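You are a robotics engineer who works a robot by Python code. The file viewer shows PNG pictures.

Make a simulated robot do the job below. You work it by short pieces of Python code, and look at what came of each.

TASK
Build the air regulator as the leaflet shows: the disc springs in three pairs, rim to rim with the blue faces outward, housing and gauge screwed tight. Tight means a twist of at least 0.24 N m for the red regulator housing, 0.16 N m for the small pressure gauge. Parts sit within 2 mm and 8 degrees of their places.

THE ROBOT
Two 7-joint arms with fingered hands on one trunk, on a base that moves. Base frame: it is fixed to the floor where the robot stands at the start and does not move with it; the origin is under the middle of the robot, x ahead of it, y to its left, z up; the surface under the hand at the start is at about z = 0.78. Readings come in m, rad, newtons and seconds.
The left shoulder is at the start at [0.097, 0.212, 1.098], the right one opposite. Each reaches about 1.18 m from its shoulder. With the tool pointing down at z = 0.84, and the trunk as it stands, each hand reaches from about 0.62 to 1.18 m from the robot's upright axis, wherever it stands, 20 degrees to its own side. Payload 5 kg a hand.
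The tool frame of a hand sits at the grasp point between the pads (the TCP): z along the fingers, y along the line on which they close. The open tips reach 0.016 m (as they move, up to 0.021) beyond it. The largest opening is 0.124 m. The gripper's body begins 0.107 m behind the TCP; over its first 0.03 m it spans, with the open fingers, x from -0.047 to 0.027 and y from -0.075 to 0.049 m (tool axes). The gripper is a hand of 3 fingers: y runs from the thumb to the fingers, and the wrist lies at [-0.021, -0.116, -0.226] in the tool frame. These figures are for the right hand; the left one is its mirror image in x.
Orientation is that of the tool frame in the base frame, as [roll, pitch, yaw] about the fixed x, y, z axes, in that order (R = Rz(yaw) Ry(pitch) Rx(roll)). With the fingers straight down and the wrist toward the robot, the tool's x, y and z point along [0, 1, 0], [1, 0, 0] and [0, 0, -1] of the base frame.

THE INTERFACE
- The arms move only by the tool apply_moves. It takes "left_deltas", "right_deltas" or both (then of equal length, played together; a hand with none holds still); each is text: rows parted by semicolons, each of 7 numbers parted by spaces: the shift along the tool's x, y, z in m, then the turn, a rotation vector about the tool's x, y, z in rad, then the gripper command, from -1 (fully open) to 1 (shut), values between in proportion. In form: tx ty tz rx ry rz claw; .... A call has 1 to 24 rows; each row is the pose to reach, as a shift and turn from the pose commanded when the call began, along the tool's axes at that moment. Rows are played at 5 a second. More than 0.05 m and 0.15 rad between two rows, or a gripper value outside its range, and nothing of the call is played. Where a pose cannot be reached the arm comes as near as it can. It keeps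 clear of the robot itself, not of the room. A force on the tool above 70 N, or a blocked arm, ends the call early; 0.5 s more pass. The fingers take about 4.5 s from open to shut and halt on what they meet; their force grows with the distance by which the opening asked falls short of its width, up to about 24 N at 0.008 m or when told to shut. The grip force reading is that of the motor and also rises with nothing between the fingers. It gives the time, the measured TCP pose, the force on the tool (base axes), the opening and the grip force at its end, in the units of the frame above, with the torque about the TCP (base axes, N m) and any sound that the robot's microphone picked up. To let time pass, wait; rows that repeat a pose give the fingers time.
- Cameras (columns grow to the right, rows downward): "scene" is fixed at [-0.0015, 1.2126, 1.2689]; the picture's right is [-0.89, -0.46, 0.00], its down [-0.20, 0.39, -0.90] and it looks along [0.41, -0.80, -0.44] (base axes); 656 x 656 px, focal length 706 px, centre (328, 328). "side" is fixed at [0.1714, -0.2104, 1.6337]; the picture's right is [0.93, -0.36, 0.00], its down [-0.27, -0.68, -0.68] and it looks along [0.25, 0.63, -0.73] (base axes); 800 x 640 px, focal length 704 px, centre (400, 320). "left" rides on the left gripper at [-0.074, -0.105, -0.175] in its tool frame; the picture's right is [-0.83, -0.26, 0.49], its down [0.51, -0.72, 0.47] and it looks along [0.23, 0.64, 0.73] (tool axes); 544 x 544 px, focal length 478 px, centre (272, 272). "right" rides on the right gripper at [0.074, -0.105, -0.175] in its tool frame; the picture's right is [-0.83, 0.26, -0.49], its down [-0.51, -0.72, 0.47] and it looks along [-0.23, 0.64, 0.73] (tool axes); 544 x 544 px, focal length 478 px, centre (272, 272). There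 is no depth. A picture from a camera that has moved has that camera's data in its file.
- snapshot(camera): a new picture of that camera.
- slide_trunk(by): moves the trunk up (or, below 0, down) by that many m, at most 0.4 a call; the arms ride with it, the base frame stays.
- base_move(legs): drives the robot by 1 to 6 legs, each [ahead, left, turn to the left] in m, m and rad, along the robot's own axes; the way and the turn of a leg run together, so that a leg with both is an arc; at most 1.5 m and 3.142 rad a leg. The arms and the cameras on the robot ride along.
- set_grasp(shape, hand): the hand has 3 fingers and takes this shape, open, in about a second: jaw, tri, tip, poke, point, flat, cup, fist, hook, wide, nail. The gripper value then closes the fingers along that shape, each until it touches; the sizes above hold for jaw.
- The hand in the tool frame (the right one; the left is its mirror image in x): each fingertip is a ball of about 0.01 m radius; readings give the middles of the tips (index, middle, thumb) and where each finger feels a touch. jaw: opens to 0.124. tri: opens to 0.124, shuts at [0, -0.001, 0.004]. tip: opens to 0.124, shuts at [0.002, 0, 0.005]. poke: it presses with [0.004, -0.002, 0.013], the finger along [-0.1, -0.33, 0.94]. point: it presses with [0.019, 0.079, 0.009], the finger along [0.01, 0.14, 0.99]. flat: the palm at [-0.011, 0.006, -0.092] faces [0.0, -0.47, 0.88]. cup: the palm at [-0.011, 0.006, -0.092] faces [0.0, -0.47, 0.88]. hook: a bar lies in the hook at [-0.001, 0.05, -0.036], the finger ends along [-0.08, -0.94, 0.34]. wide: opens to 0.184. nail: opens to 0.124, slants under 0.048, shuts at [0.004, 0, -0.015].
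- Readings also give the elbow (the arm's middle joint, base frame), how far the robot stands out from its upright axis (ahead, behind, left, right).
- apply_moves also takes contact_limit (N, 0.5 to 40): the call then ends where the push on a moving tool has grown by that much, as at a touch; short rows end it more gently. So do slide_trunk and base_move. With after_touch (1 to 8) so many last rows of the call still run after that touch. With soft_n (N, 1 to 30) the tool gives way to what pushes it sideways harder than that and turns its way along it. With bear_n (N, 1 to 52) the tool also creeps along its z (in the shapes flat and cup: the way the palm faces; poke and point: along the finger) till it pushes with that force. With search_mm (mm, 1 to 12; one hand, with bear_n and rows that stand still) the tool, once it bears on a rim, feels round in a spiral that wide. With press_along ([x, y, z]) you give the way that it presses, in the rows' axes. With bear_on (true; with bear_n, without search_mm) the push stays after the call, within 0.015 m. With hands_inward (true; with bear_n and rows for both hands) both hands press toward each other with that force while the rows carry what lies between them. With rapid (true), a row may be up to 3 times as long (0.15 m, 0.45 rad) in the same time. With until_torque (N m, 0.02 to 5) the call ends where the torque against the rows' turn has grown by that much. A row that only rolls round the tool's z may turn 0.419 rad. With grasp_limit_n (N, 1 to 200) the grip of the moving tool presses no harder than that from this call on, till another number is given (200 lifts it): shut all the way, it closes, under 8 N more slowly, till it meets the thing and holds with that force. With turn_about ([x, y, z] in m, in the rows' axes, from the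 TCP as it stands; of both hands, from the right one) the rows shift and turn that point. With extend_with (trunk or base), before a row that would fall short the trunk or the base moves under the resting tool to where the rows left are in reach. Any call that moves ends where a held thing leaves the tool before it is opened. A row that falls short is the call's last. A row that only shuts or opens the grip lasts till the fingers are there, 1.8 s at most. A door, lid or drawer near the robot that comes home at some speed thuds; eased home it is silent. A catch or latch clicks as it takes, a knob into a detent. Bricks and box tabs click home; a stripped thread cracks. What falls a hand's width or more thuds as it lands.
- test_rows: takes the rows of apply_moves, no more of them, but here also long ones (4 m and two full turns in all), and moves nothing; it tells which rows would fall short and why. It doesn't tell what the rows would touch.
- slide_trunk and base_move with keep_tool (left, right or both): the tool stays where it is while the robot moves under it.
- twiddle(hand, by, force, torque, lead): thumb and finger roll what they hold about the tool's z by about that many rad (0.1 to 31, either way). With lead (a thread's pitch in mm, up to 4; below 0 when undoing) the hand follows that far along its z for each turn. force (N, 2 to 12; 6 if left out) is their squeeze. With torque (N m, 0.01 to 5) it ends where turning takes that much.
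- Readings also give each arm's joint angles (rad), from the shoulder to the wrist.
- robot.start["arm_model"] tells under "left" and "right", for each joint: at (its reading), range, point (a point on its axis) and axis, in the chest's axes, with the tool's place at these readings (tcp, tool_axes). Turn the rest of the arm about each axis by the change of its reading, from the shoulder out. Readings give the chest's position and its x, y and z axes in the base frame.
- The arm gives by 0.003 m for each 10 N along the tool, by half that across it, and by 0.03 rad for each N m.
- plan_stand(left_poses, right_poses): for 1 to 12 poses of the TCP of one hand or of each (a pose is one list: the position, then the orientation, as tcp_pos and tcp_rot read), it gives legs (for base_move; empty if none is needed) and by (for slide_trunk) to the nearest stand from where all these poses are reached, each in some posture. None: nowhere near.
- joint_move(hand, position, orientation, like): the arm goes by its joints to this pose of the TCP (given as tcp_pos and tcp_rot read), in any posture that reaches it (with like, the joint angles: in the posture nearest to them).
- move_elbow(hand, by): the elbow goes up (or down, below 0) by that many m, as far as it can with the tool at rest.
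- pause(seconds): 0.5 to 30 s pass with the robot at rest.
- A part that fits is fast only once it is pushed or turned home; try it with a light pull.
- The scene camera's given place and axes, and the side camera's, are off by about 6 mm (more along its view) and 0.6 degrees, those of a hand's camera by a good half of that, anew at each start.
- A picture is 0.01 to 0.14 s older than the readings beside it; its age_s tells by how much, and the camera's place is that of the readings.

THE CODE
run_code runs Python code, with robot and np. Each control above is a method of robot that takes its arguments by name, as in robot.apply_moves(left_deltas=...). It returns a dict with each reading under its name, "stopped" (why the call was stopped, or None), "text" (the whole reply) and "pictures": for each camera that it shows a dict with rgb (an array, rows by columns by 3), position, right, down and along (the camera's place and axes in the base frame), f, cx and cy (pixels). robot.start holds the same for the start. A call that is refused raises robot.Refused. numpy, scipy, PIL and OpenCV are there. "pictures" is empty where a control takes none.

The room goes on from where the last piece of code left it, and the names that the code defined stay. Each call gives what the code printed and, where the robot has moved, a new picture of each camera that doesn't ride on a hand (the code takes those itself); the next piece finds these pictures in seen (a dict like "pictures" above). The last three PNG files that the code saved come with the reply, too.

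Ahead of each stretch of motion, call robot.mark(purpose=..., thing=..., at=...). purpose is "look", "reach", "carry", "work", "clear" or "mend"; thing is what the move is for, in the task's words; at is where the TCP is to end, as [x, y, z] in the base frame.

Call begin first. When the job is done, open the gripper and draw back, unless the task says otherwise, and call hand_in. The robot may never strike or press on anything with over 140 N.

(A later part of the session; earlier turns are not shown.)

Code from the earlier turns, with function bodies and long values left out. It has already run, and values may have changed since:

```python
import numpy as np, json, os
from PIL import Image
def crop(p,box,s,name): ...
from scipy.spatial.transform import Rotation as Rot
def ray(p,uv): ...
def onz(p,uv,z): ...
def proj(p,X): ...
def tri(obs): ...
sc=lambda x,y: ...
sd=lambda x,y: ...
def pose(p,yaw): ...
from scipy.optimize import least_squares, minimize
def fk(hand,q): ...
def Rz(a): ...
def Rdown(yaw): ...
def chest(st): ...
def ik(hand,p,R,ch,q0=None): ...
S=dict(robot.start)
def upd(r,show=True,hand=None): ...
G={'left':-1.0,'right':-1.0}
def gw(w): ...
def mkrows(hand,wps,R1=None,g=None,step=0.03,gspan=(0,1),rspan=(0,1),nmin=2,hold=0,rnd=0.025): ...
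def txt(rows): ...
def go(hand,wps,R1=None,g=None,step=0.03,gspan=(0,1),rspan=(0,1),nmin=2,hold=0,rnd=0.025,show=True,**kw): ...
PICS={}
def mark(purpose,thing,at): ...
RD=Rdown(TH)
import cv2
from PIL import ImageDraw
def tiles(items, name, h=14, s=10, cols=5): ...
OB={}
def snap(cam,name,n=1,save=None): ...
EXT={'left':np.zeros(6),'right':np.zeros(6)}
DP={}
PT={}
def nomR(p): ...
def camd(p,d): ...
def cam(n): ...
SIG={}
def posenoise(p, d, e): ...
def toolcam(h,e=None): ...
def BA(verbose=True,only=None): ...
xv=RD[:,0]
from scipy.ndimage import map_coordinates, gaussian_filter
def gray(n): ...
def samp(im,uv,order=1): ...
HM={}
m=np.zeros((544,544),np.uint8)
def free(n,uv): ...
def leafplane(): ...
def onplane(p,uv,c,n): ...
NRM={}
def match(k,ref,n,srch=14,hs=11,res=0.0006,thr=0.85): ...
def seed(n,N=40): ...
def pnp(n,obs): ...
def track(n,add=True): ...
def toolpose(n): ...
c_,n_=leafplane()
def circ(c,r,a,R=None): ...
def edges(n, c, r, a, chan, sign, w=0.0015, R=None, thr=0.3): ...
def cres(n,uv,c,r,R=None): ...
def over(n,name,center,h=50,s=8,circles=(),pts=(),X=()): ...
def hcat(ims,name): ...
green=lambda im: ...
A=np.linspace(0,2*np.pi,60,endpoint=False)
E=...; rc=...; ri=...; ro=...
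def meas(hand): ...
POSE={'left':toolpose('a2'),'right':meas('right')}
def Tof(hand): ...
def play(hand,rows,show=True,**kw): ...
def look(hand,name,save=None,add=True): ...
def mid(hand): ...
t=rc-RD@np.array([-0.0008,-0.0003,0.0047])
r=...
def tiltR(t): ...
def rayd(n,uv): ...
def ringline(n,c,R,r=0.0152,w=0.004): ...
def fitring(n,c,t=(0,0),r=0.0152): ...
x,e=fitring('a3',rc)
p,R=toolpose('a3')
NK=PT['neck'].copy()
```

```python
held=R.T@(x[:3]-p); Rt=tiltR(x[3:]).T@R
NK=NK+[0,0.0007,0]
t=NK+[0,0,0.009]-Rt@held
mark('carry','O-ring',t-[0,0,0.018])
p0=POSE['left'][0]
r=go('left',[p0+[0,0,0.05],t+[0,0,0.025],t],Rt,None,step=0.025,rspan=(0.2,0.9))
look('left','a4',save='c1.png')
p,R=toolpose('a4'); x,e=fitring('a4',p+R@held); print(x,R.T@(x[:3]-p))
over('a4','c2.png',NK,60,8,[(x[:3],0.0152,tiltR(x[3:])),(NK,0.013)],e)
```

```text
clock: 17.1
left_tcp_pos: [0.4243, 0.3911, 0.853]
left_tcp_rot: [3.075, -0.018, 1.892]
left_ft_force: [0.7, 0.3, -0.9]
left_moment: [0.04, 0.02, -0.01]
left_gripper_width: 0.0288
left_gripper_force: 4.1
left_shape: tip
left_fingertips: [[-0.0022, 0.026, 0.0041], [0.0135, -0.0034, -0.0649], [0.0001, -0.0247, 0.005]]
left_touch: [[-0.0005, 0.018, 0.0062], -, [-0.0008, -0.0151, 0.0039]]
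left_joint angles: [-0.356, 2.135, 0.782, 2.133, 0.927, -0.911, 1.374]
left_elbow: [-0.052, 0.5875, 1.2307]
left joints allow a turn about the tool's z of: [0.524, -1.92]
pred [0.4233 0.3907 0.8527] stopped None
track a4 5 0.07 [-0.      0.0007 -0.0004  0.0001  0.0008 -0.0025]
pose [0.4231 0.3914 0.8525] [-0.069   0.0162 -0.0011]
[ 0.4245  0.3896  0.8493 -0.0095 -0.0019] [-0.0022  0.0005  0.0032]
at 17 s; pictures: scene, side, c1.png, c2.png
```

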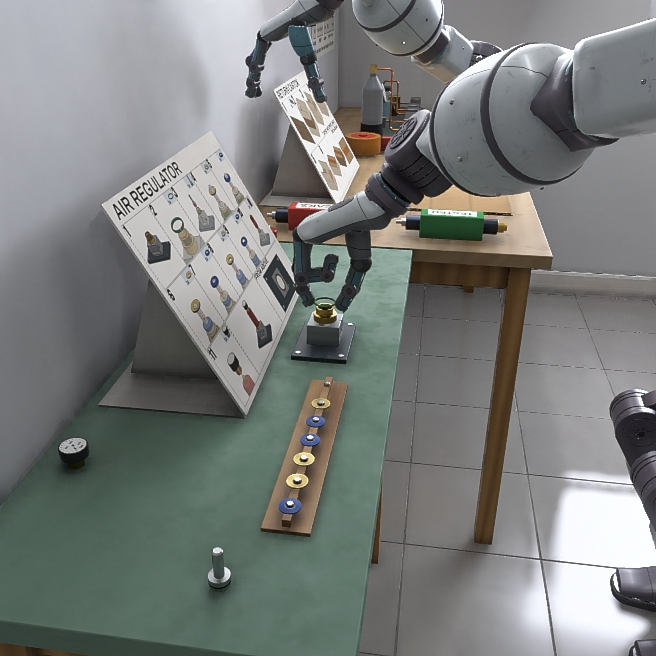

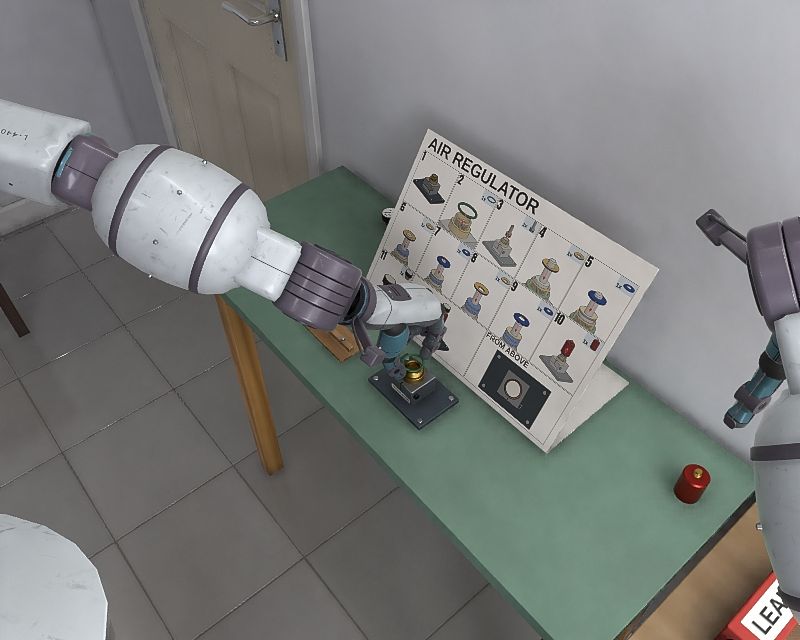

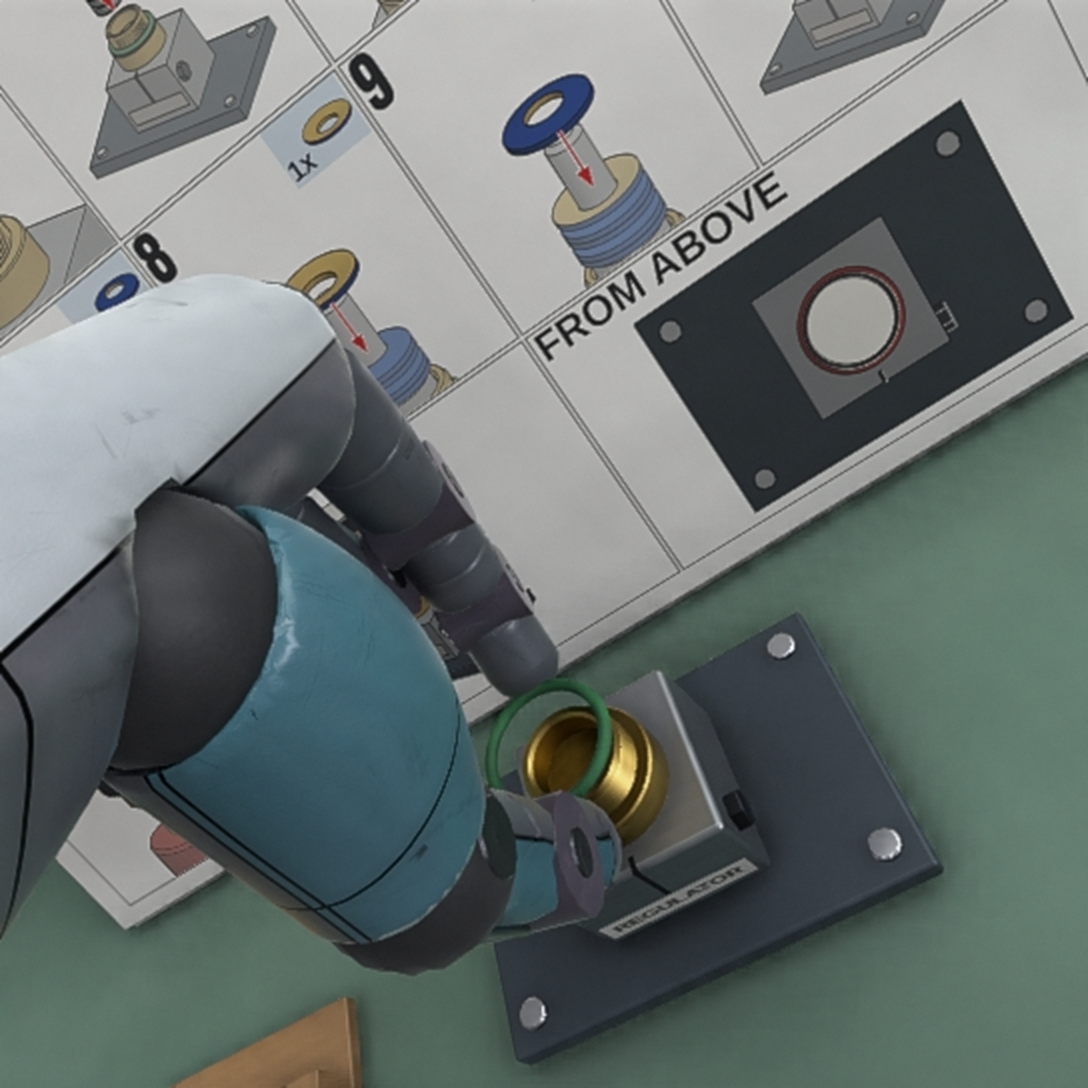

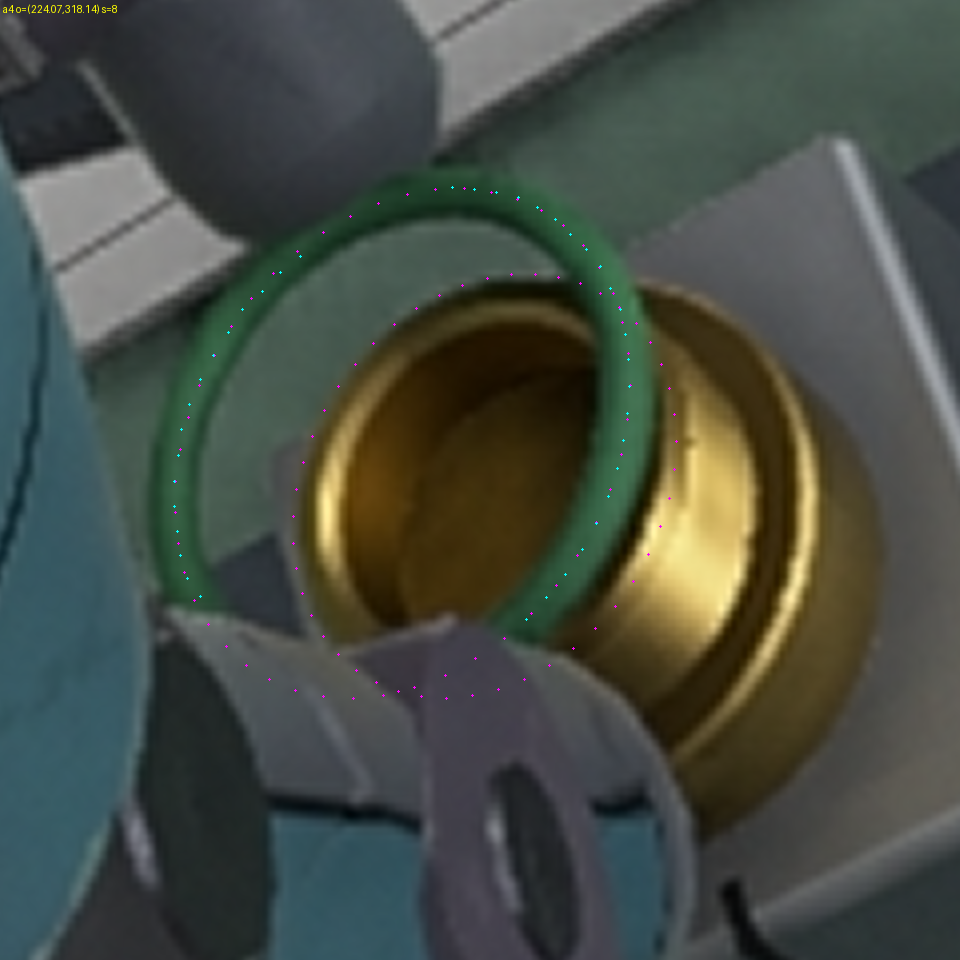

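```python
OB['scr2']['a4']=(266.8,506.4); OB['scr3']['a4']=(442.3,422); OB['scr4']={'a4':(390.4,322.4),'sd1':sd(1105,990)}
for k in ['scr3','scr4']: NRM[k]=np.array([0,0,1.])
BA(False); seed('a4',60); track('l0'); track('a1'); track('a4'); BA()
print({k:PT[k] for k in ['peg0','rackc1','neck','scr1','scr2','scr3','scr4']})
pc=np.mean([PT[f'scr{i}'] for i in (1,2,3,4)],0); print('plate centre',pc)
tiles([(PICS[n],uv,k+' '+n) for k,o in OB.items() for n,uv in o.items() if k.startswith('scr')],'c1.png',h=12,s=10,cols=6)
NK=np.array([pc[0],pc[1],0.8398])
cs=[(NK,0.0122),(NK-[0,0,0.0115],0.0168),(NK-[0,0,0.0195],0.0168)]
hcat([over(n,None,NK-[0,0,0.006],55,6,cs) for n in ['a3','a4']],'c2.png')
snap('scene','sc2'); snap('side','sd2'); DP['sc2']=DP['sc1']; DP['sd2']=DP['sd1']
p,R=toolpose('a4'); x,e=fitring('a4',p+R@held); print(p,x,R.T@(x[:3]-p))
hcat([over(n,None,NK,22,14,cs+[(x[:3],0.0152,tiltR(x[3:]))]) for n in ['sc2','sd2']],'c3.png')
```

```text
track l0 48 0.05 [-0.0002  0.0003  0.0004  0.0007  0.0017 -0.0003]
track a1 38 0.04 [ 0.     -0.0001 -0.0004  0.001  -0.0009 -0.0006]
track a4 18 0.04 [ 0.0001  0.0007 -0.0002  0.0004 -0.0002 -0.0009]
EXT {'left': array([-0.0006, -0.0011, -0.0036,  0.0025,  0.0003, -0.0063]), 'right': array([ 0.0022, -0.0007,  0.0033,  0.0012,  0.0029, -0.0004])}
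a1 41 med 0.03 rms 0.1 [-0.0005 -0.0013 -0.004   0.003  -0.0006 -0.0068]
a2 27 med 0.03 rms 0.09 [-0.001  -0.0008 -0.0032  0.0027 -0.0001 -0.0059]
a3 20 med 0.04 rms 0.1 [-0.0005 -0.0017 -0.0036  0.0025  0.001  -0.0056]
a4 21 med 0.02 rms 0.06 [-0.0007 -0.0005 -0.004   0.0025  0.0009 -0.0073]
l0 49 med 0.03 rms 0.16 [-0.0003 -0.0012 -0.0034  0.002   0.0006 -0.007 ]
r0 1 med 0.02 rms 0.02 [ 0.0023 -0.0007  0.0034  0.0013  0.0031 -0.0005]
sc1 17 med 0.07 rms 0.15 [ 0.0005  0.0067 -0.0039 -0.0008 -0.0017 -0.0046]
sd1 22 med 0.09 rms 0.23 [ 0.0008 -0.0022  0.0023  0.0025 -0.0023  0.0022]
{'peg0': array([0.3568, 0.5173, 0.7973]), 'rackc1': array([0.3887, 0.4984, 0.7833]), 'neck': array([0.4258, 0.389 , 0.8397]), 'scr1': array([0.439 , 0.4479, 0.7891]), 'scr2': array([0.3805, 0.428 , 0.7893]), 'scr3': array([0.4126, 0.3318, 0.7893]), 'scr4': array([0.4713, 0.3515, 0.7895])}
plate centre [0.4258 0.3898 0.7893]
[0.4232 0.3915 0.8527] [ 0.4244  0.3895  0.8497 -0.0073 -0.0014] [-0.0023  0.0003  0.003 ]
at 17 s; pictures: c1.png, c2.png, c3.png
```

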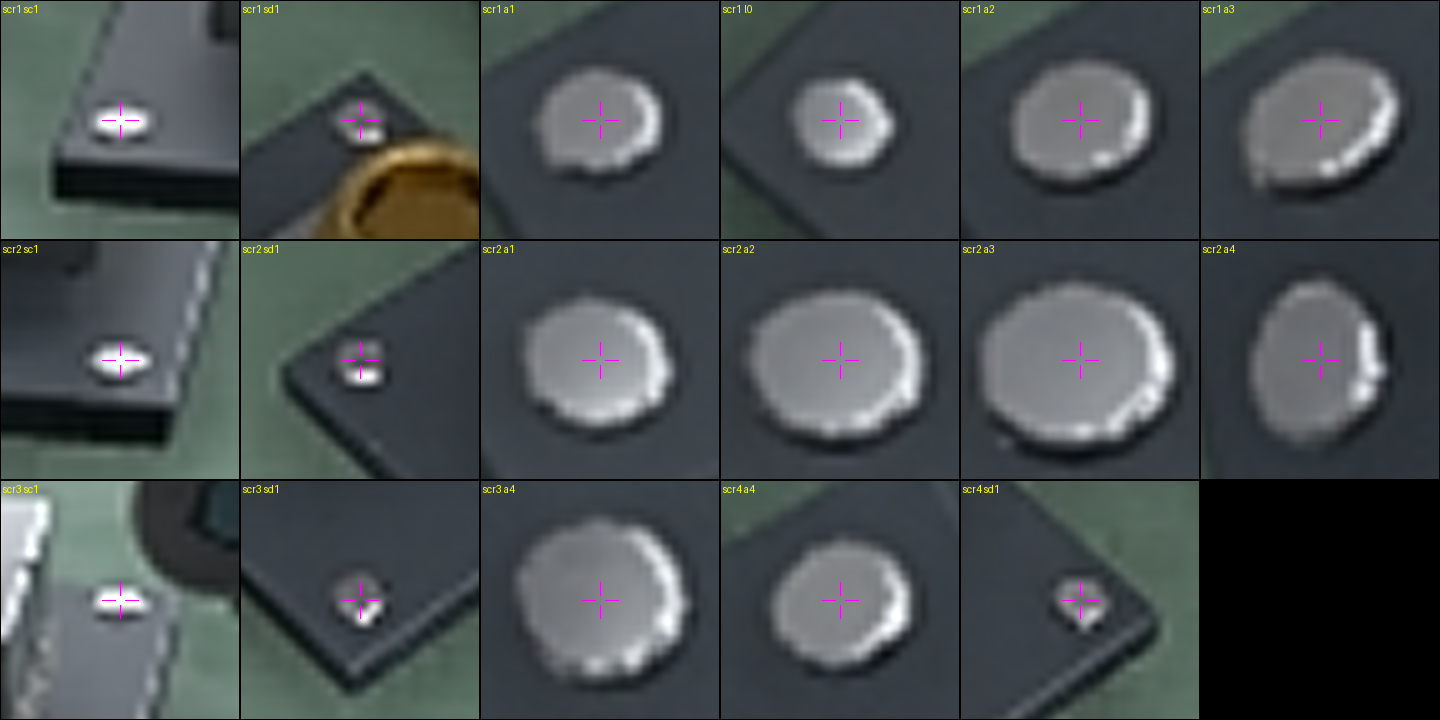

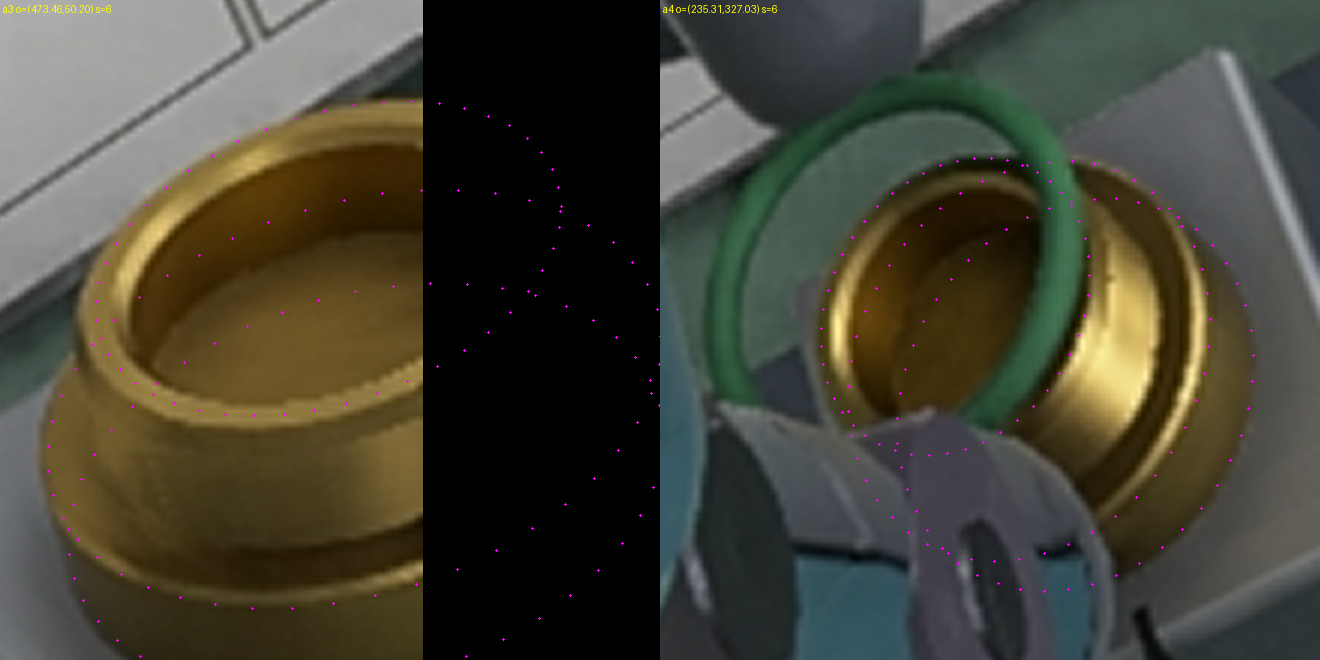

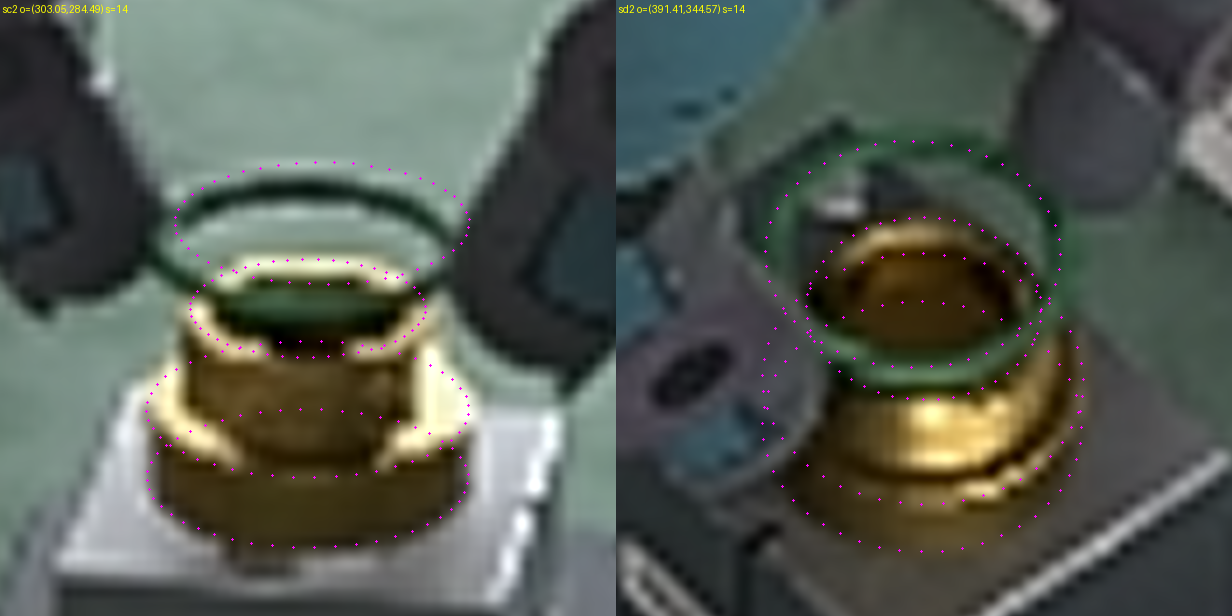

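```python
yel=lambda im:(im[...,0]-im[...,2])/(im.sum(-1)+30)*300
def azim(n,c): v=cam(n)['position']-c; return np.arctan2(v[1],v[0])
x=np.r_[NK[:2],0.8283,0.8203,0.0168]
for it in range(2):
    E=[]
    for n in ['a1','a2','a3','a4','sc1','sd1']:
        a0=azim(n,NK)
        rb={'a4':(-0.1,1.2),'sc1':(-1.2,1.2),'sd1':(-1.2,1.2)}.get(n,(-1.3,0.3))
        E.append((n,3,edges(n,[x[0],x[1],x[3]],x[4],a0+np.linspace(*rb,20),yel,-1,w=0.002)))
        if n in('a1','a2','a3'): E.append((n,2,edges(n,[x[0],x[1],x[2]],x[4],a0+np.linspace(-2.1,-1.55,8),yel,-1)))
        if n=='a4': E.append((n,2,edges(n,[x[0],x[1],x[2]],x[4],a0+np.linspace(1.55,2.1,8),yel,-1)))
    s=least_squares(lambda x:np.concatenate([cres(n,e,np.r_[x[:2],x[i]],x[4])/(0.0001 if n[0]=='a' else 0.0003) for n,i,e in E]),x,loss='soft_l1',x_scale=0.001); x=s.x
print(x,np.median(abs(s.fun)))
NK[:2]=x[:2]; cs=[(NK,0.0122),(np.r_[x[:2],0.8288],x[4]),(np.r_[x[:2],x[3]],x[4])]
hcat([over(n,None,NK-[0,0,0.008],55,4.5,cs,np.concatenate([e for m,i,e in E if m==n])) for n in ['a1','a3','a4']],'c2.png')
xr,e=fitring('a4',p+R@held)
uv=np.array([(305,188),(200,209),(400,207),(160,245),(448,243),(200,287),(305,308)])/14+[303.05,284.49]
uv2=(np.array([(920,150),(1000,170),(1063,262),(920,378),(830,352),(1010,355),(782,250)])-[616,0])/14+[391.41,344.57]
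s=least_squares(lambda x:np.r_[cres('a4',e,x[:3],x[5],tiltR(x[3:5]))/0.0002,cres('sc2',uv,x[:3],x[5],tiltR(x[3:5]))/0.0003,cres('sd2',uv2,x[:3],x[5],tiltR(x[3:5]))/0.0004],np.r_[xr,0.0152],x_scale=[.001]*3+[.05]*2+[.001]); xr=s.x; print(xr,R.T@(xr[:3]-p))
cr=[(xr[:3],xr[5],tiltR(xr[3:5]))]
hcat([over(n,None,NK,18,14,cs+cr) for n in ['sc2','sd2']]+[over('a4',None,NK,56,4.5,cr)],'c3.png')
```

```text
[0.4257 0.39   0.8295 0.8199 0.0167] 0.9924122374665653
[ 0.4257  0.391   0.8472  0.0143 -0.0009  0.0152] [-0.0014  0.0018  0.0056]
at 17 s; pictures: c2.png, c3.png
```

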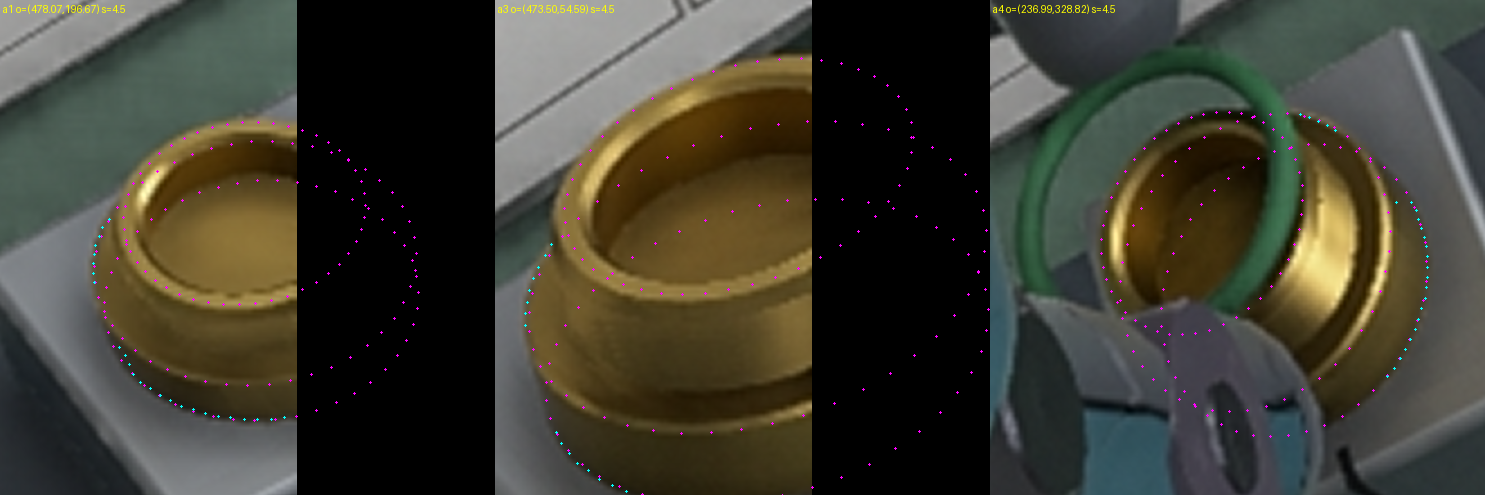

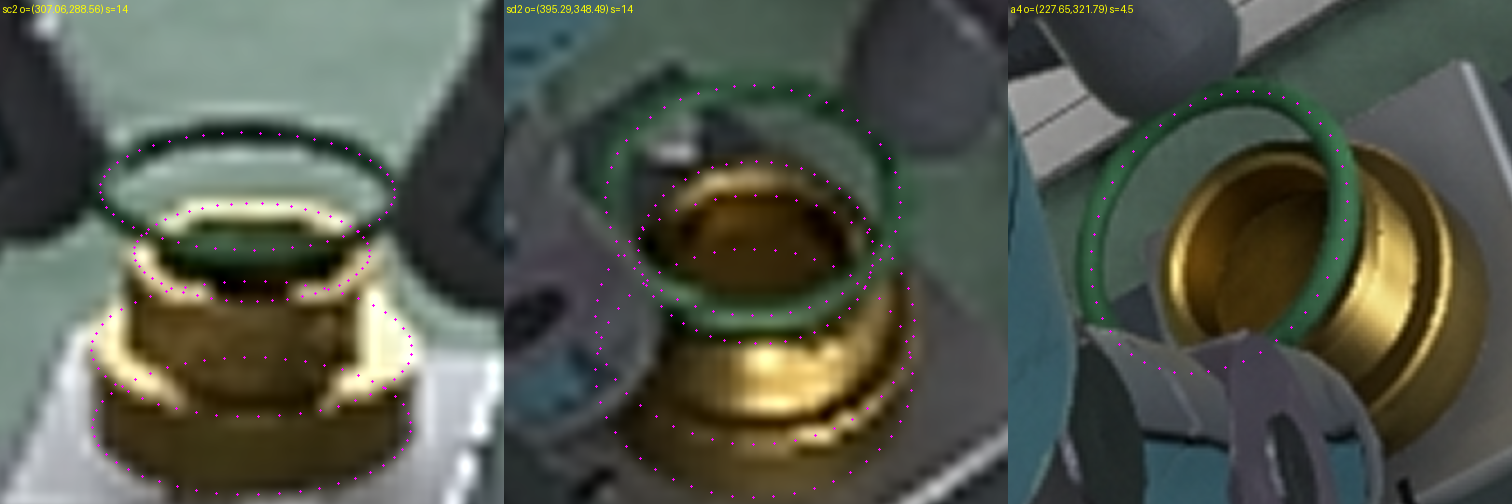

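```python
POSE['left']=toolpose('a4'); p0=POSE['left'][0]
d=np.r_[NK[:2]-xr[:2],0]
t=p0+d+[0,0,0.8318-xr[2]]
mark('carry','O-ring',t)
r=go('left',[p0+d-[0,0,0.003],t],None,None,step=0.004,rnd=0.001,contact_limit=3)
look('left','a5')
def fixed(tag):
    snap('scene','sc'+tag); snap('side','sd'+tag); DP['sc'+tag]=DP['sc1']; DP['sd'+tag]=DP['sd1']
fixed('3')
hcat([over(n,None,NK,18,14,cs) for n in ['sc3','sd3']]+[over('a5',None,NK,56,4.5,cs)],'c3.png')
```

```text
clock: 18.7
left_tcp_pos: [0.4246, 0.3887, 0.8381]
left_tcp_rot: [3.075, -0.018, 1.892]
left_ft_force: [-1.2, 0.3, 3.9]
left_moment: [0.02, -0.05, -0.07]
left_gripper_width: 0.0288
left_gripper_force: 3.8
left_shape: tip
left_fingertips: [[-0.0024, 0.0255, 0.0052], [0.013, -0.0034, -0.0664], [0.0001, -0.0247, 0.005]]
left_touch: [[-0.0001, 0.0184, 0.0086], -, [-0.0006, -0.0153, 0.0048]]
left_joint angles: [-0.382, 2.142, 0.777, 2.131, 0.89, -0.902, 1.401]
left_elbow: [-0.0463, 0.5881, 1.2299]
left joints allow a turn about the tool's z of: [0.524, -1.92]
pred [0.4232 0.3905 0.8373] stopped None
track a5 29 0.04 [-0.0001 -0.0002  0.0001 -0.0001 -0.0001 -0.0002]
pose [0.4234 0.3899 0.8377] [-0.0689  0.0173  0.0005]
at 19 s; pictures: scene, side, c3.png
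```

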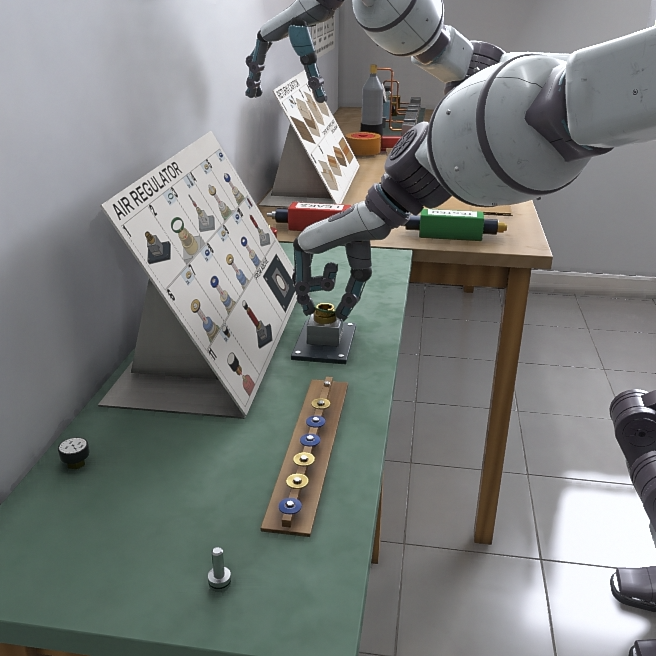

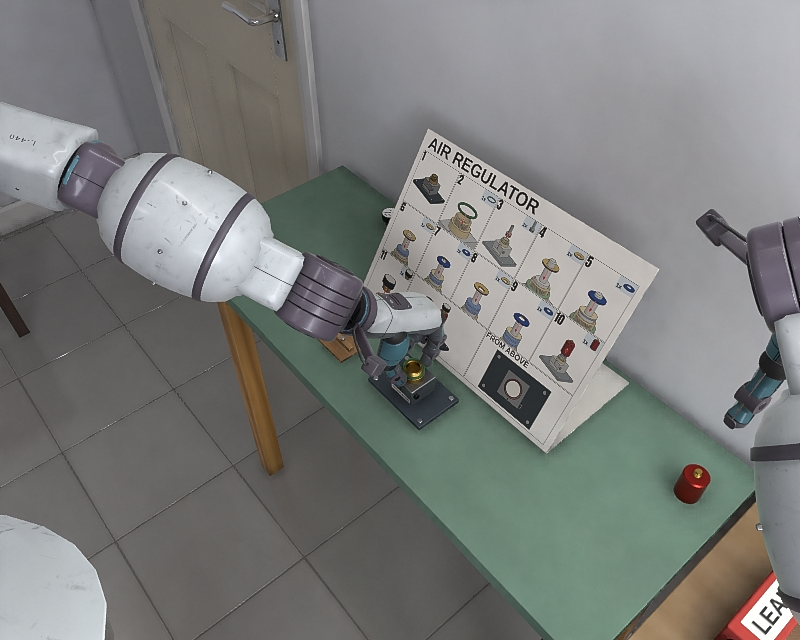

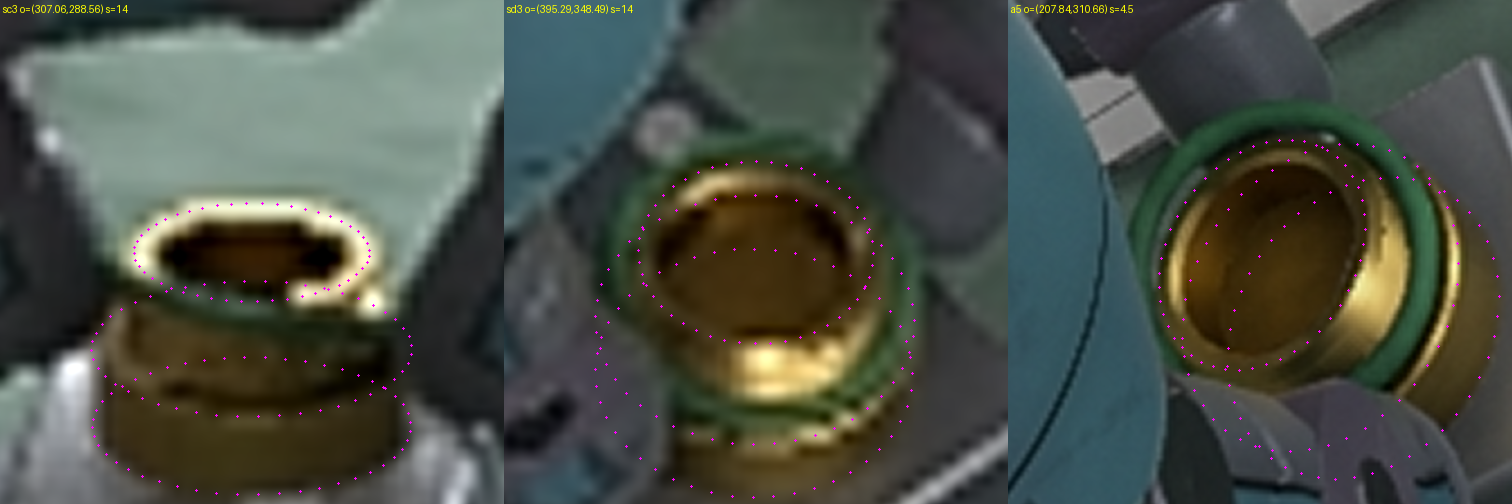

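```python
uv=np.array([(110,272),(160,298),(220,312),(280,322),(330,327),(380,330)])/14+[307.06,288.56]
uv2=(np.array([(760,146),(680,165),(628,240),(650,320),(720,400),(790,420),(860,392),(908,300),(890,220),(830,160)])-[504,0])/14+[395.29,348.49]
uv3=(np.array([(1140,235),(1180,160),(1240,118),(1300,110),(1360,130),(1410,185),(1430,255),(1415,325),(1375,378)])-[1008,0])/4.5+[207.84,310.66]
s=least_squares(lambda x:np.r_[cres('a5',uv3,x[:3],.0152,tiltR(x[3:5]))/0.0002,cres('sc3',uv,x[:3],.0152,tiltR(x[3:5]))/0.002,cres('sd3',uv2,x[:3],.0152,tiltR(x[3:5]))/0.0004],np.r_[NK-[0,0,0.005],0.25,0],x_scale=[.001]*3+[.05]*2); xq=s.x; print(xq,s.fun)
Q=circ(xq[:3],.0152,np.linspace(0,2*np.pi,12,endpoint=False),tiltR(xq[3:]))
print(np.c_[np.arange(12)*30,np.linalg.norm(Q[:,:2]-NK[:2],axis=1),Q[:,2]])
cr=[(xq[:3],.0152,tiltR(xq[3:5])),(NK-[0,0,0.0085],0.013)]
hcat([over(n,None,NK,18,14,cr) for n in ['sc3','sd3']]+[over('a5',None,NK,56,4.5,cr)],'c3.png')
hcat([over(n,None,NK-[0,0,0.006],45,8,[(NK-[0,0,0.0085],0.013),(NK-[0,0,0.001],0.013)]) for n in ['a3','a4']],'c2.png')
```

```text
[ 0.4272  0.3901  0.8354  0.3356 -0.2092] [ 1.8731  1.1435  1.6965  0.8479 -0.5401 -1.9706 -0.3015  1.186   2.4925  2.0343  2.0089 -0.4563 -2.49   -2.3184  0.3524 -2.7874  0.0816 -0.0202 -5.019
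 -2.0775  1.7144  1.9374 -0.8403 -3.0671 -3.0025]
[[  0.       0.0163   0.8385]
 [ 30.       0.0156   0.8405]
 [ 60.       0.0148   0.8412]
 [ 90.       0.0144   0.8403]
 [120.       0.0143   0.8381]
 [150.       0.014    0.8352]
 [180.       0.0134   0.8323]
 [210.       0.013    0.8302]
 [240.       0.0133   0.8295]
 [270.       0.0144   0.8304]
 [300.       0.0157   0.8326]
 [330.       0.0164   0.8356]]
at 19 s; pictures: c3.png, c2.png
```

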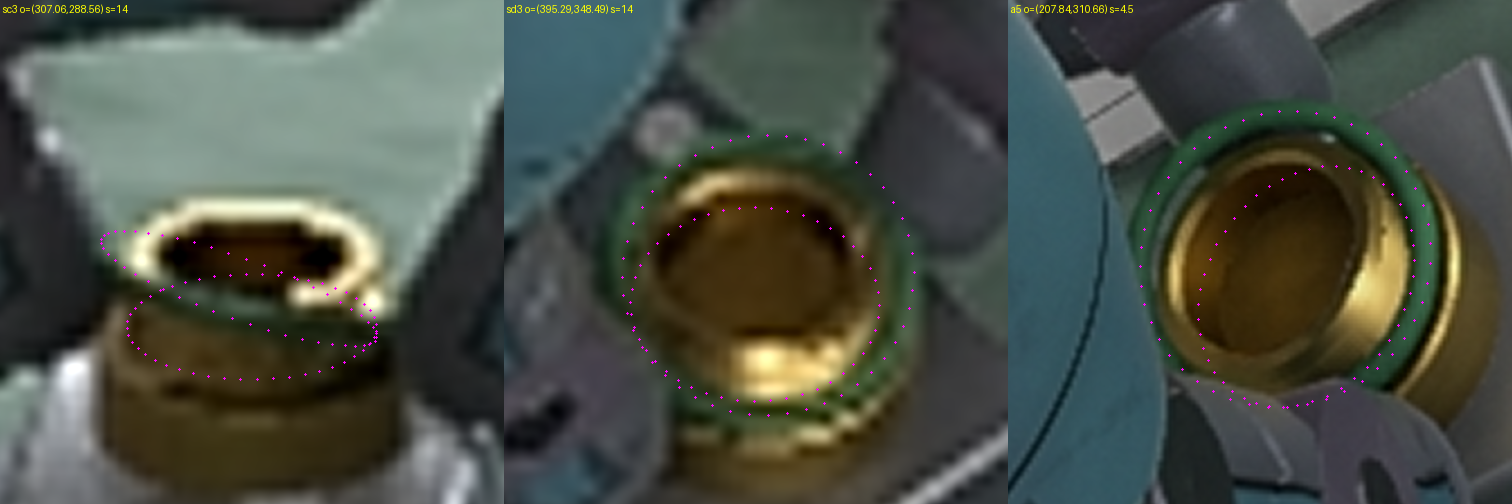

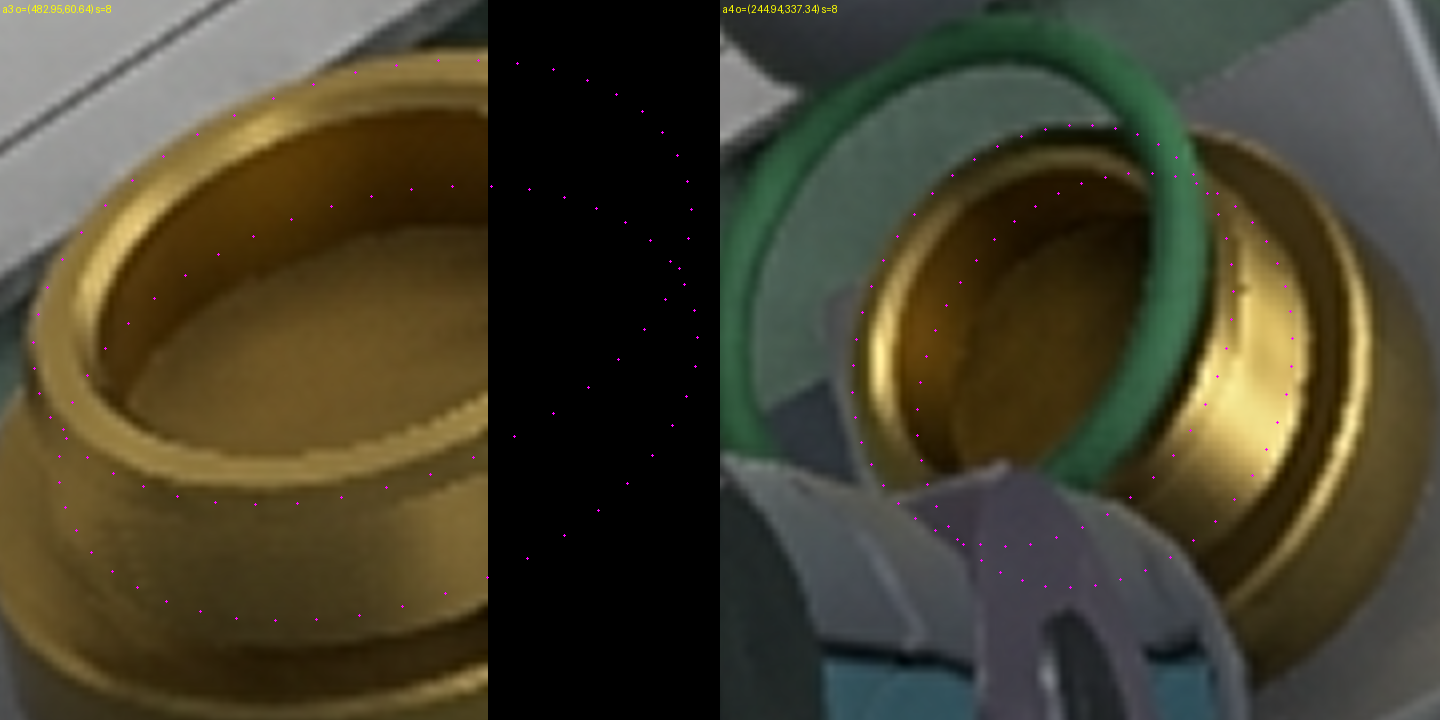

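```python
from PIL import ImageEnhance
def bright(im,g=0.6): return Image.fromarray((255*(np.array(im)/255.)**g).astype(np.uint8))
hcat([ImageEnhance.Color(bright(over(n,None,NK-[0,0,0.005],20,18))).enhance(2) for n in ['sc3','sd3']],'c1.png')
bright(over('a5',None,NK-[0,0,0.005],50,10),0.8).save('c2.png')
AA=np.linspace(0,2*np.pi,721)
def ires(n,uv,c,r,R=None):
    q=proj(cam(n),circ(c,r,AA,R)); i=np.linalg.norm(uv[:,None]-q[None,:-1],axis=2).argmin(1); t=q[i+1]-q[i]; t/=np.linalg.norm(t,axis=1)[:,None]; d=uv-q[i]
    return d[:,0]*t[:,1]-d[:,1]*t[:,0]
s=least_squares(lambda x:np.r_[ires('a5',uv3,x[:3],x[5],tiltR(x[3:5])),ires('sc3',uv,x[:3],x[5],tiltR(x[3:5])),ires('sd3',uv2,x[:3],x[5],tiltR(x[3:5]))],np.r_[xq,0.0152],x_scale=[.001]*3+[.05]*2+[.001]); print(s.x,s.fun)
```

```text
[ 0.4271  0.3902  0.8353  0.3548 -0.1707  0.0154] [-0.0652 -0.184  -0.7438 -0.5419  0.0876  0.9078  0.3028 -0.3496 -0.9557 -0.7116 -0.6895 -0.0654  0.4972  0.9007 -0.1286  0.925   0.2622  0.2602  1.5089
  0.6049 -0.3861 -0.4233  0.3053  0.8823  0.8941]
at 19 s; pictures: c1.png, c2.png
```

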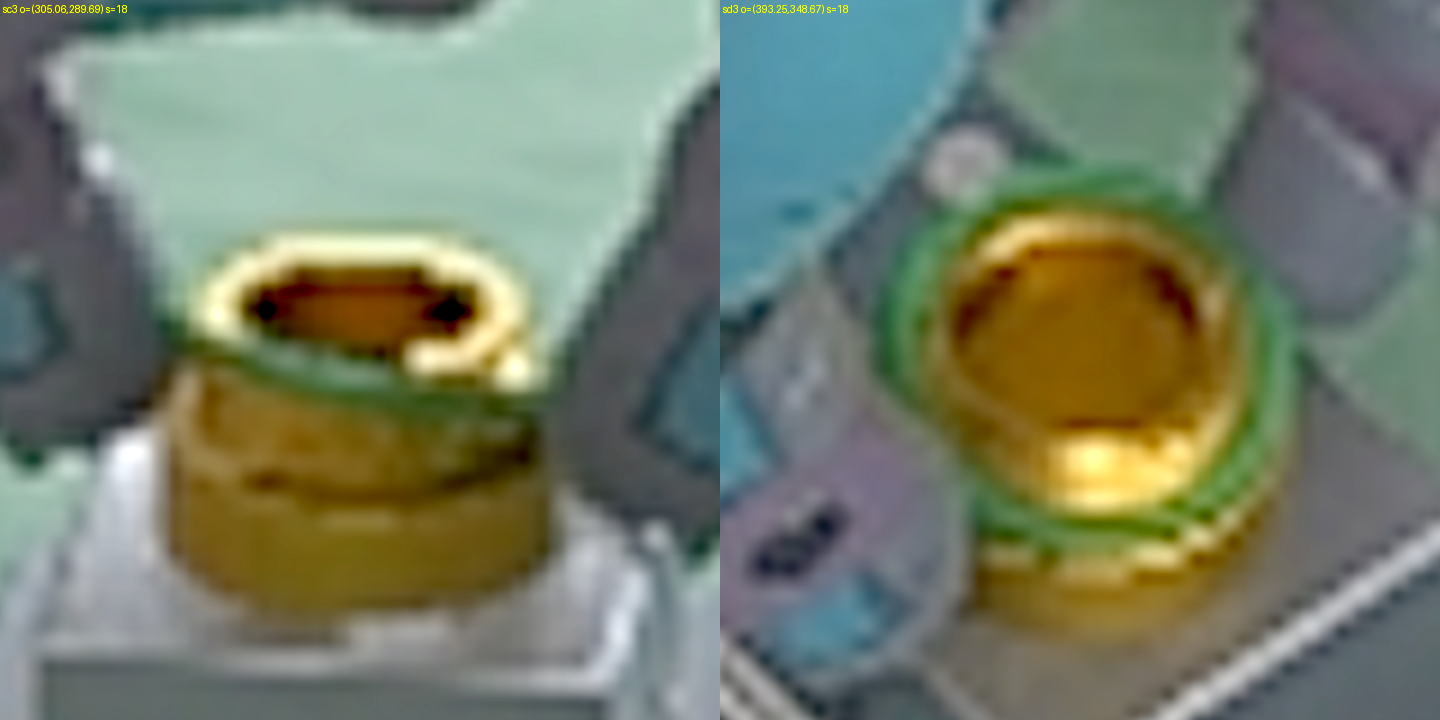

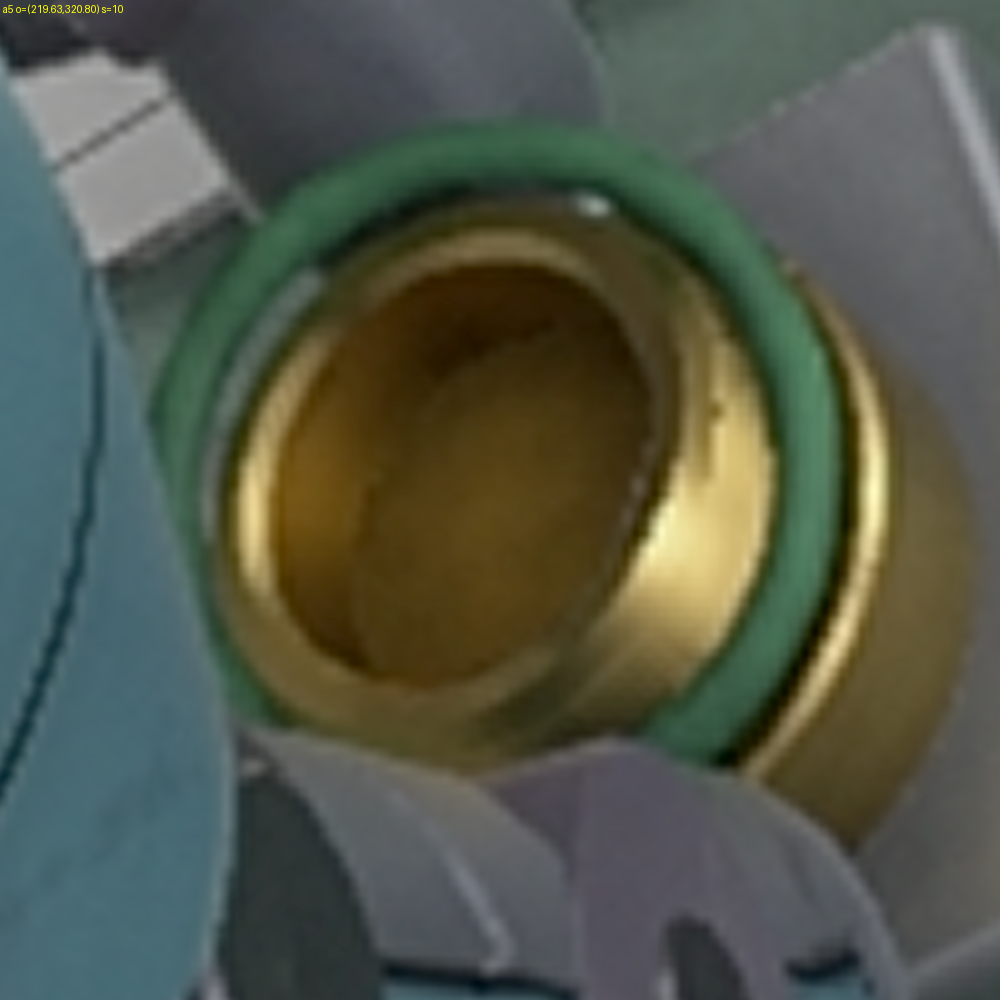

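```python
p0=POSE['left'][0]; t=p0+[0.0001,0.0016,-0.0003]
mark('mend','O-ring',t)
r=go('left',[t],None,None,nmin=3)
look('left','a6'); fixed('4')
hcat([over(n,None,NK,18,14) for n in ['sc4','sd4']]+[over('a6',None,NK,56,4.5)],'c3.png')
```

```text
clock: 19.6
left_tcp_pos: [0.4239, 0.3913, 0.8381]
left_tcp_rot: [3.075, -0.016, 1.892]
left_ft_force: [-0.7, -1.9, 3.3]
left_moment: [-0.02, -0.01, -0.04]
left_gripper_width: 0.0288
left_gripper_force: 4.2
left_shape: tip
left_fingertips: [[-0.0024, 0.0235, 0.0051], [0.013, -0.0034, -0.0664], [-0.0008, -0.0242, 0.0038]]
left_touch: [[-0.0019, 0.0187, 0.0089], -, [-0.0021, -0.0155, 0.006]]
left_joint angles: [-0.382, 2.138, 0.775, 2.129, 0.89, -0.899, 1.398]
left_elbow: [-0.0521, 0.5888, 1.2286]
left joints allow a turn about the tool's z of: [0.524, -1.92]
pred [0.4235 0.3915 0.8374] stopped None
track a6 31 0.05 [-0.0015  0.0008 -0.      0.0003  0.0001 -0.0007]
pose [0.4231 0.3915 0.8379] [-0.0693  0.016   0.0009]
at 20 s; pictures: scene, side, c3.png
```

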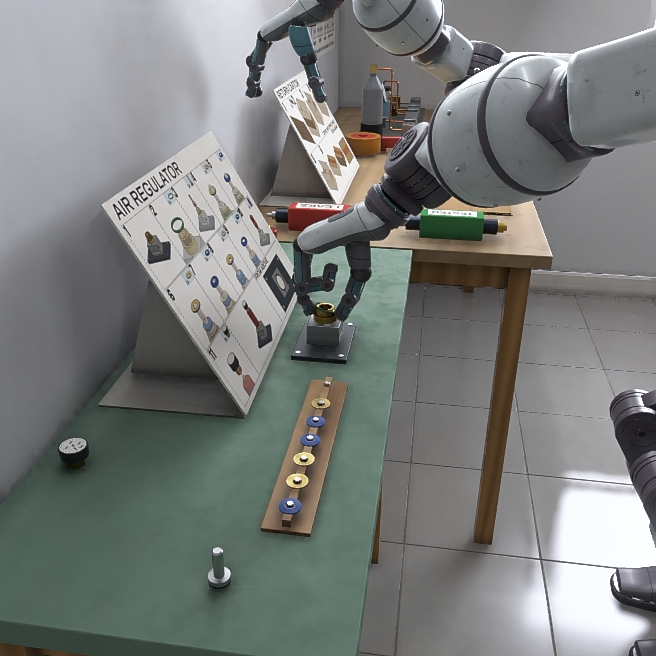

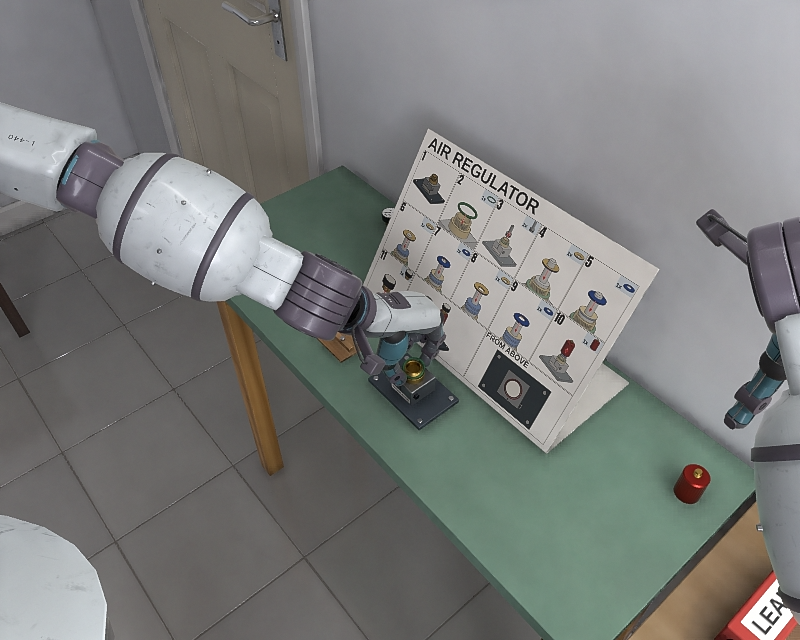

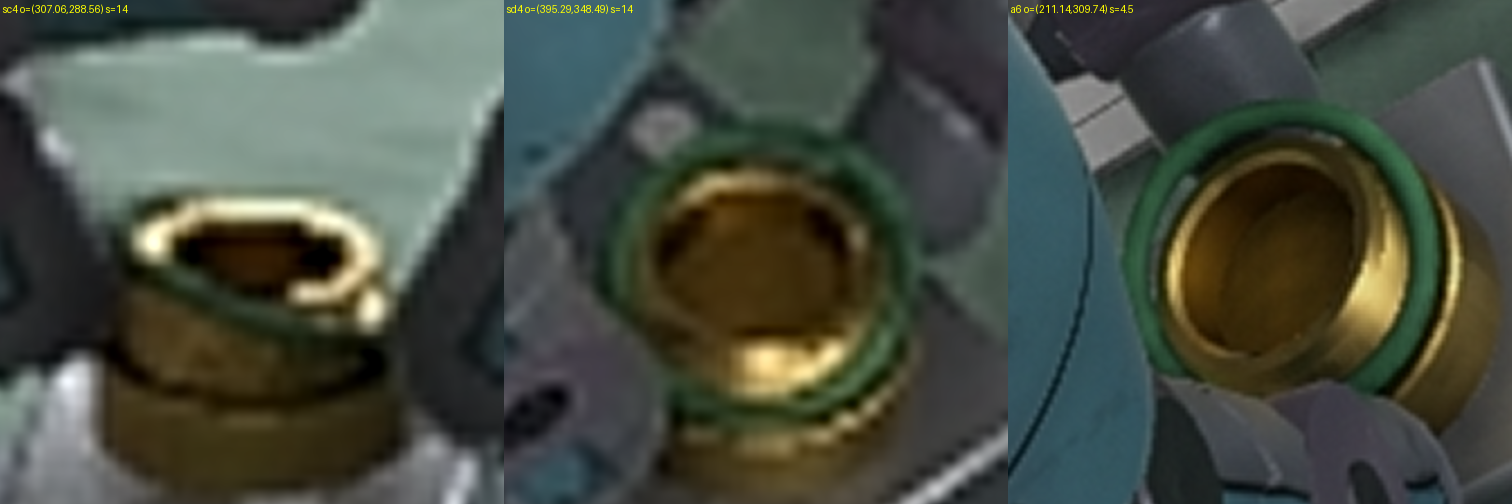

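```python
mark('clear','O-ring',POSE['left'][0])
r=play('left',[[0,0,0,0,0,0,gw(0.040)]])
look('left','a7'); fixed('5')
cr=[(np.r_[NK[:2],0.8305],0.0152)]
hcat([over(n,None,NK,18,14,cr) for n in ['sc5','sd5']]+[over('a7',None,NK,56,4.5,cr)],'c3.png')
```

```text
clock: 21.4
left_tcp_pos: [0.4238, 0.3922, 0.838]
left_tcp_rot: [3.075, -0.018, 1.892]
left_ft_force: [-0.2, -0.7, -0.5]
left_mean force: [-0.19, -0.24, 0.92]
left_moment: [0.0, -0.03, 0.03]
left_gripper_width: 0.036
left_gripper_force: 0.0
left_shape: tip
left_fingertips: [[-0.0011, 0.0299, 0.006], [0.0132, -0.0057, -0.0587], [0.0001, -0.031, 0.0038]]
left_joint angles: [-0.384, 2.138, 0.775, 2.128, 0.89, -0.899, 1.398]
left_elbow: [-0.0501, 0.589, 1.228]
left joints allow a turn about the tool's z of: [0.524, -1.92]
pred [0.4231 0.3915 0.8379] stopped None
track a7 30 0.08 [-0.0006 -0.0004 -0.0005 -0.0002 -0.0008  0.0007]
pose [0.4238 0.3923 0.8367] [-0.0694  0.0174 -0.0001]
at 21 s; pictures: scene, side, c3.png
```

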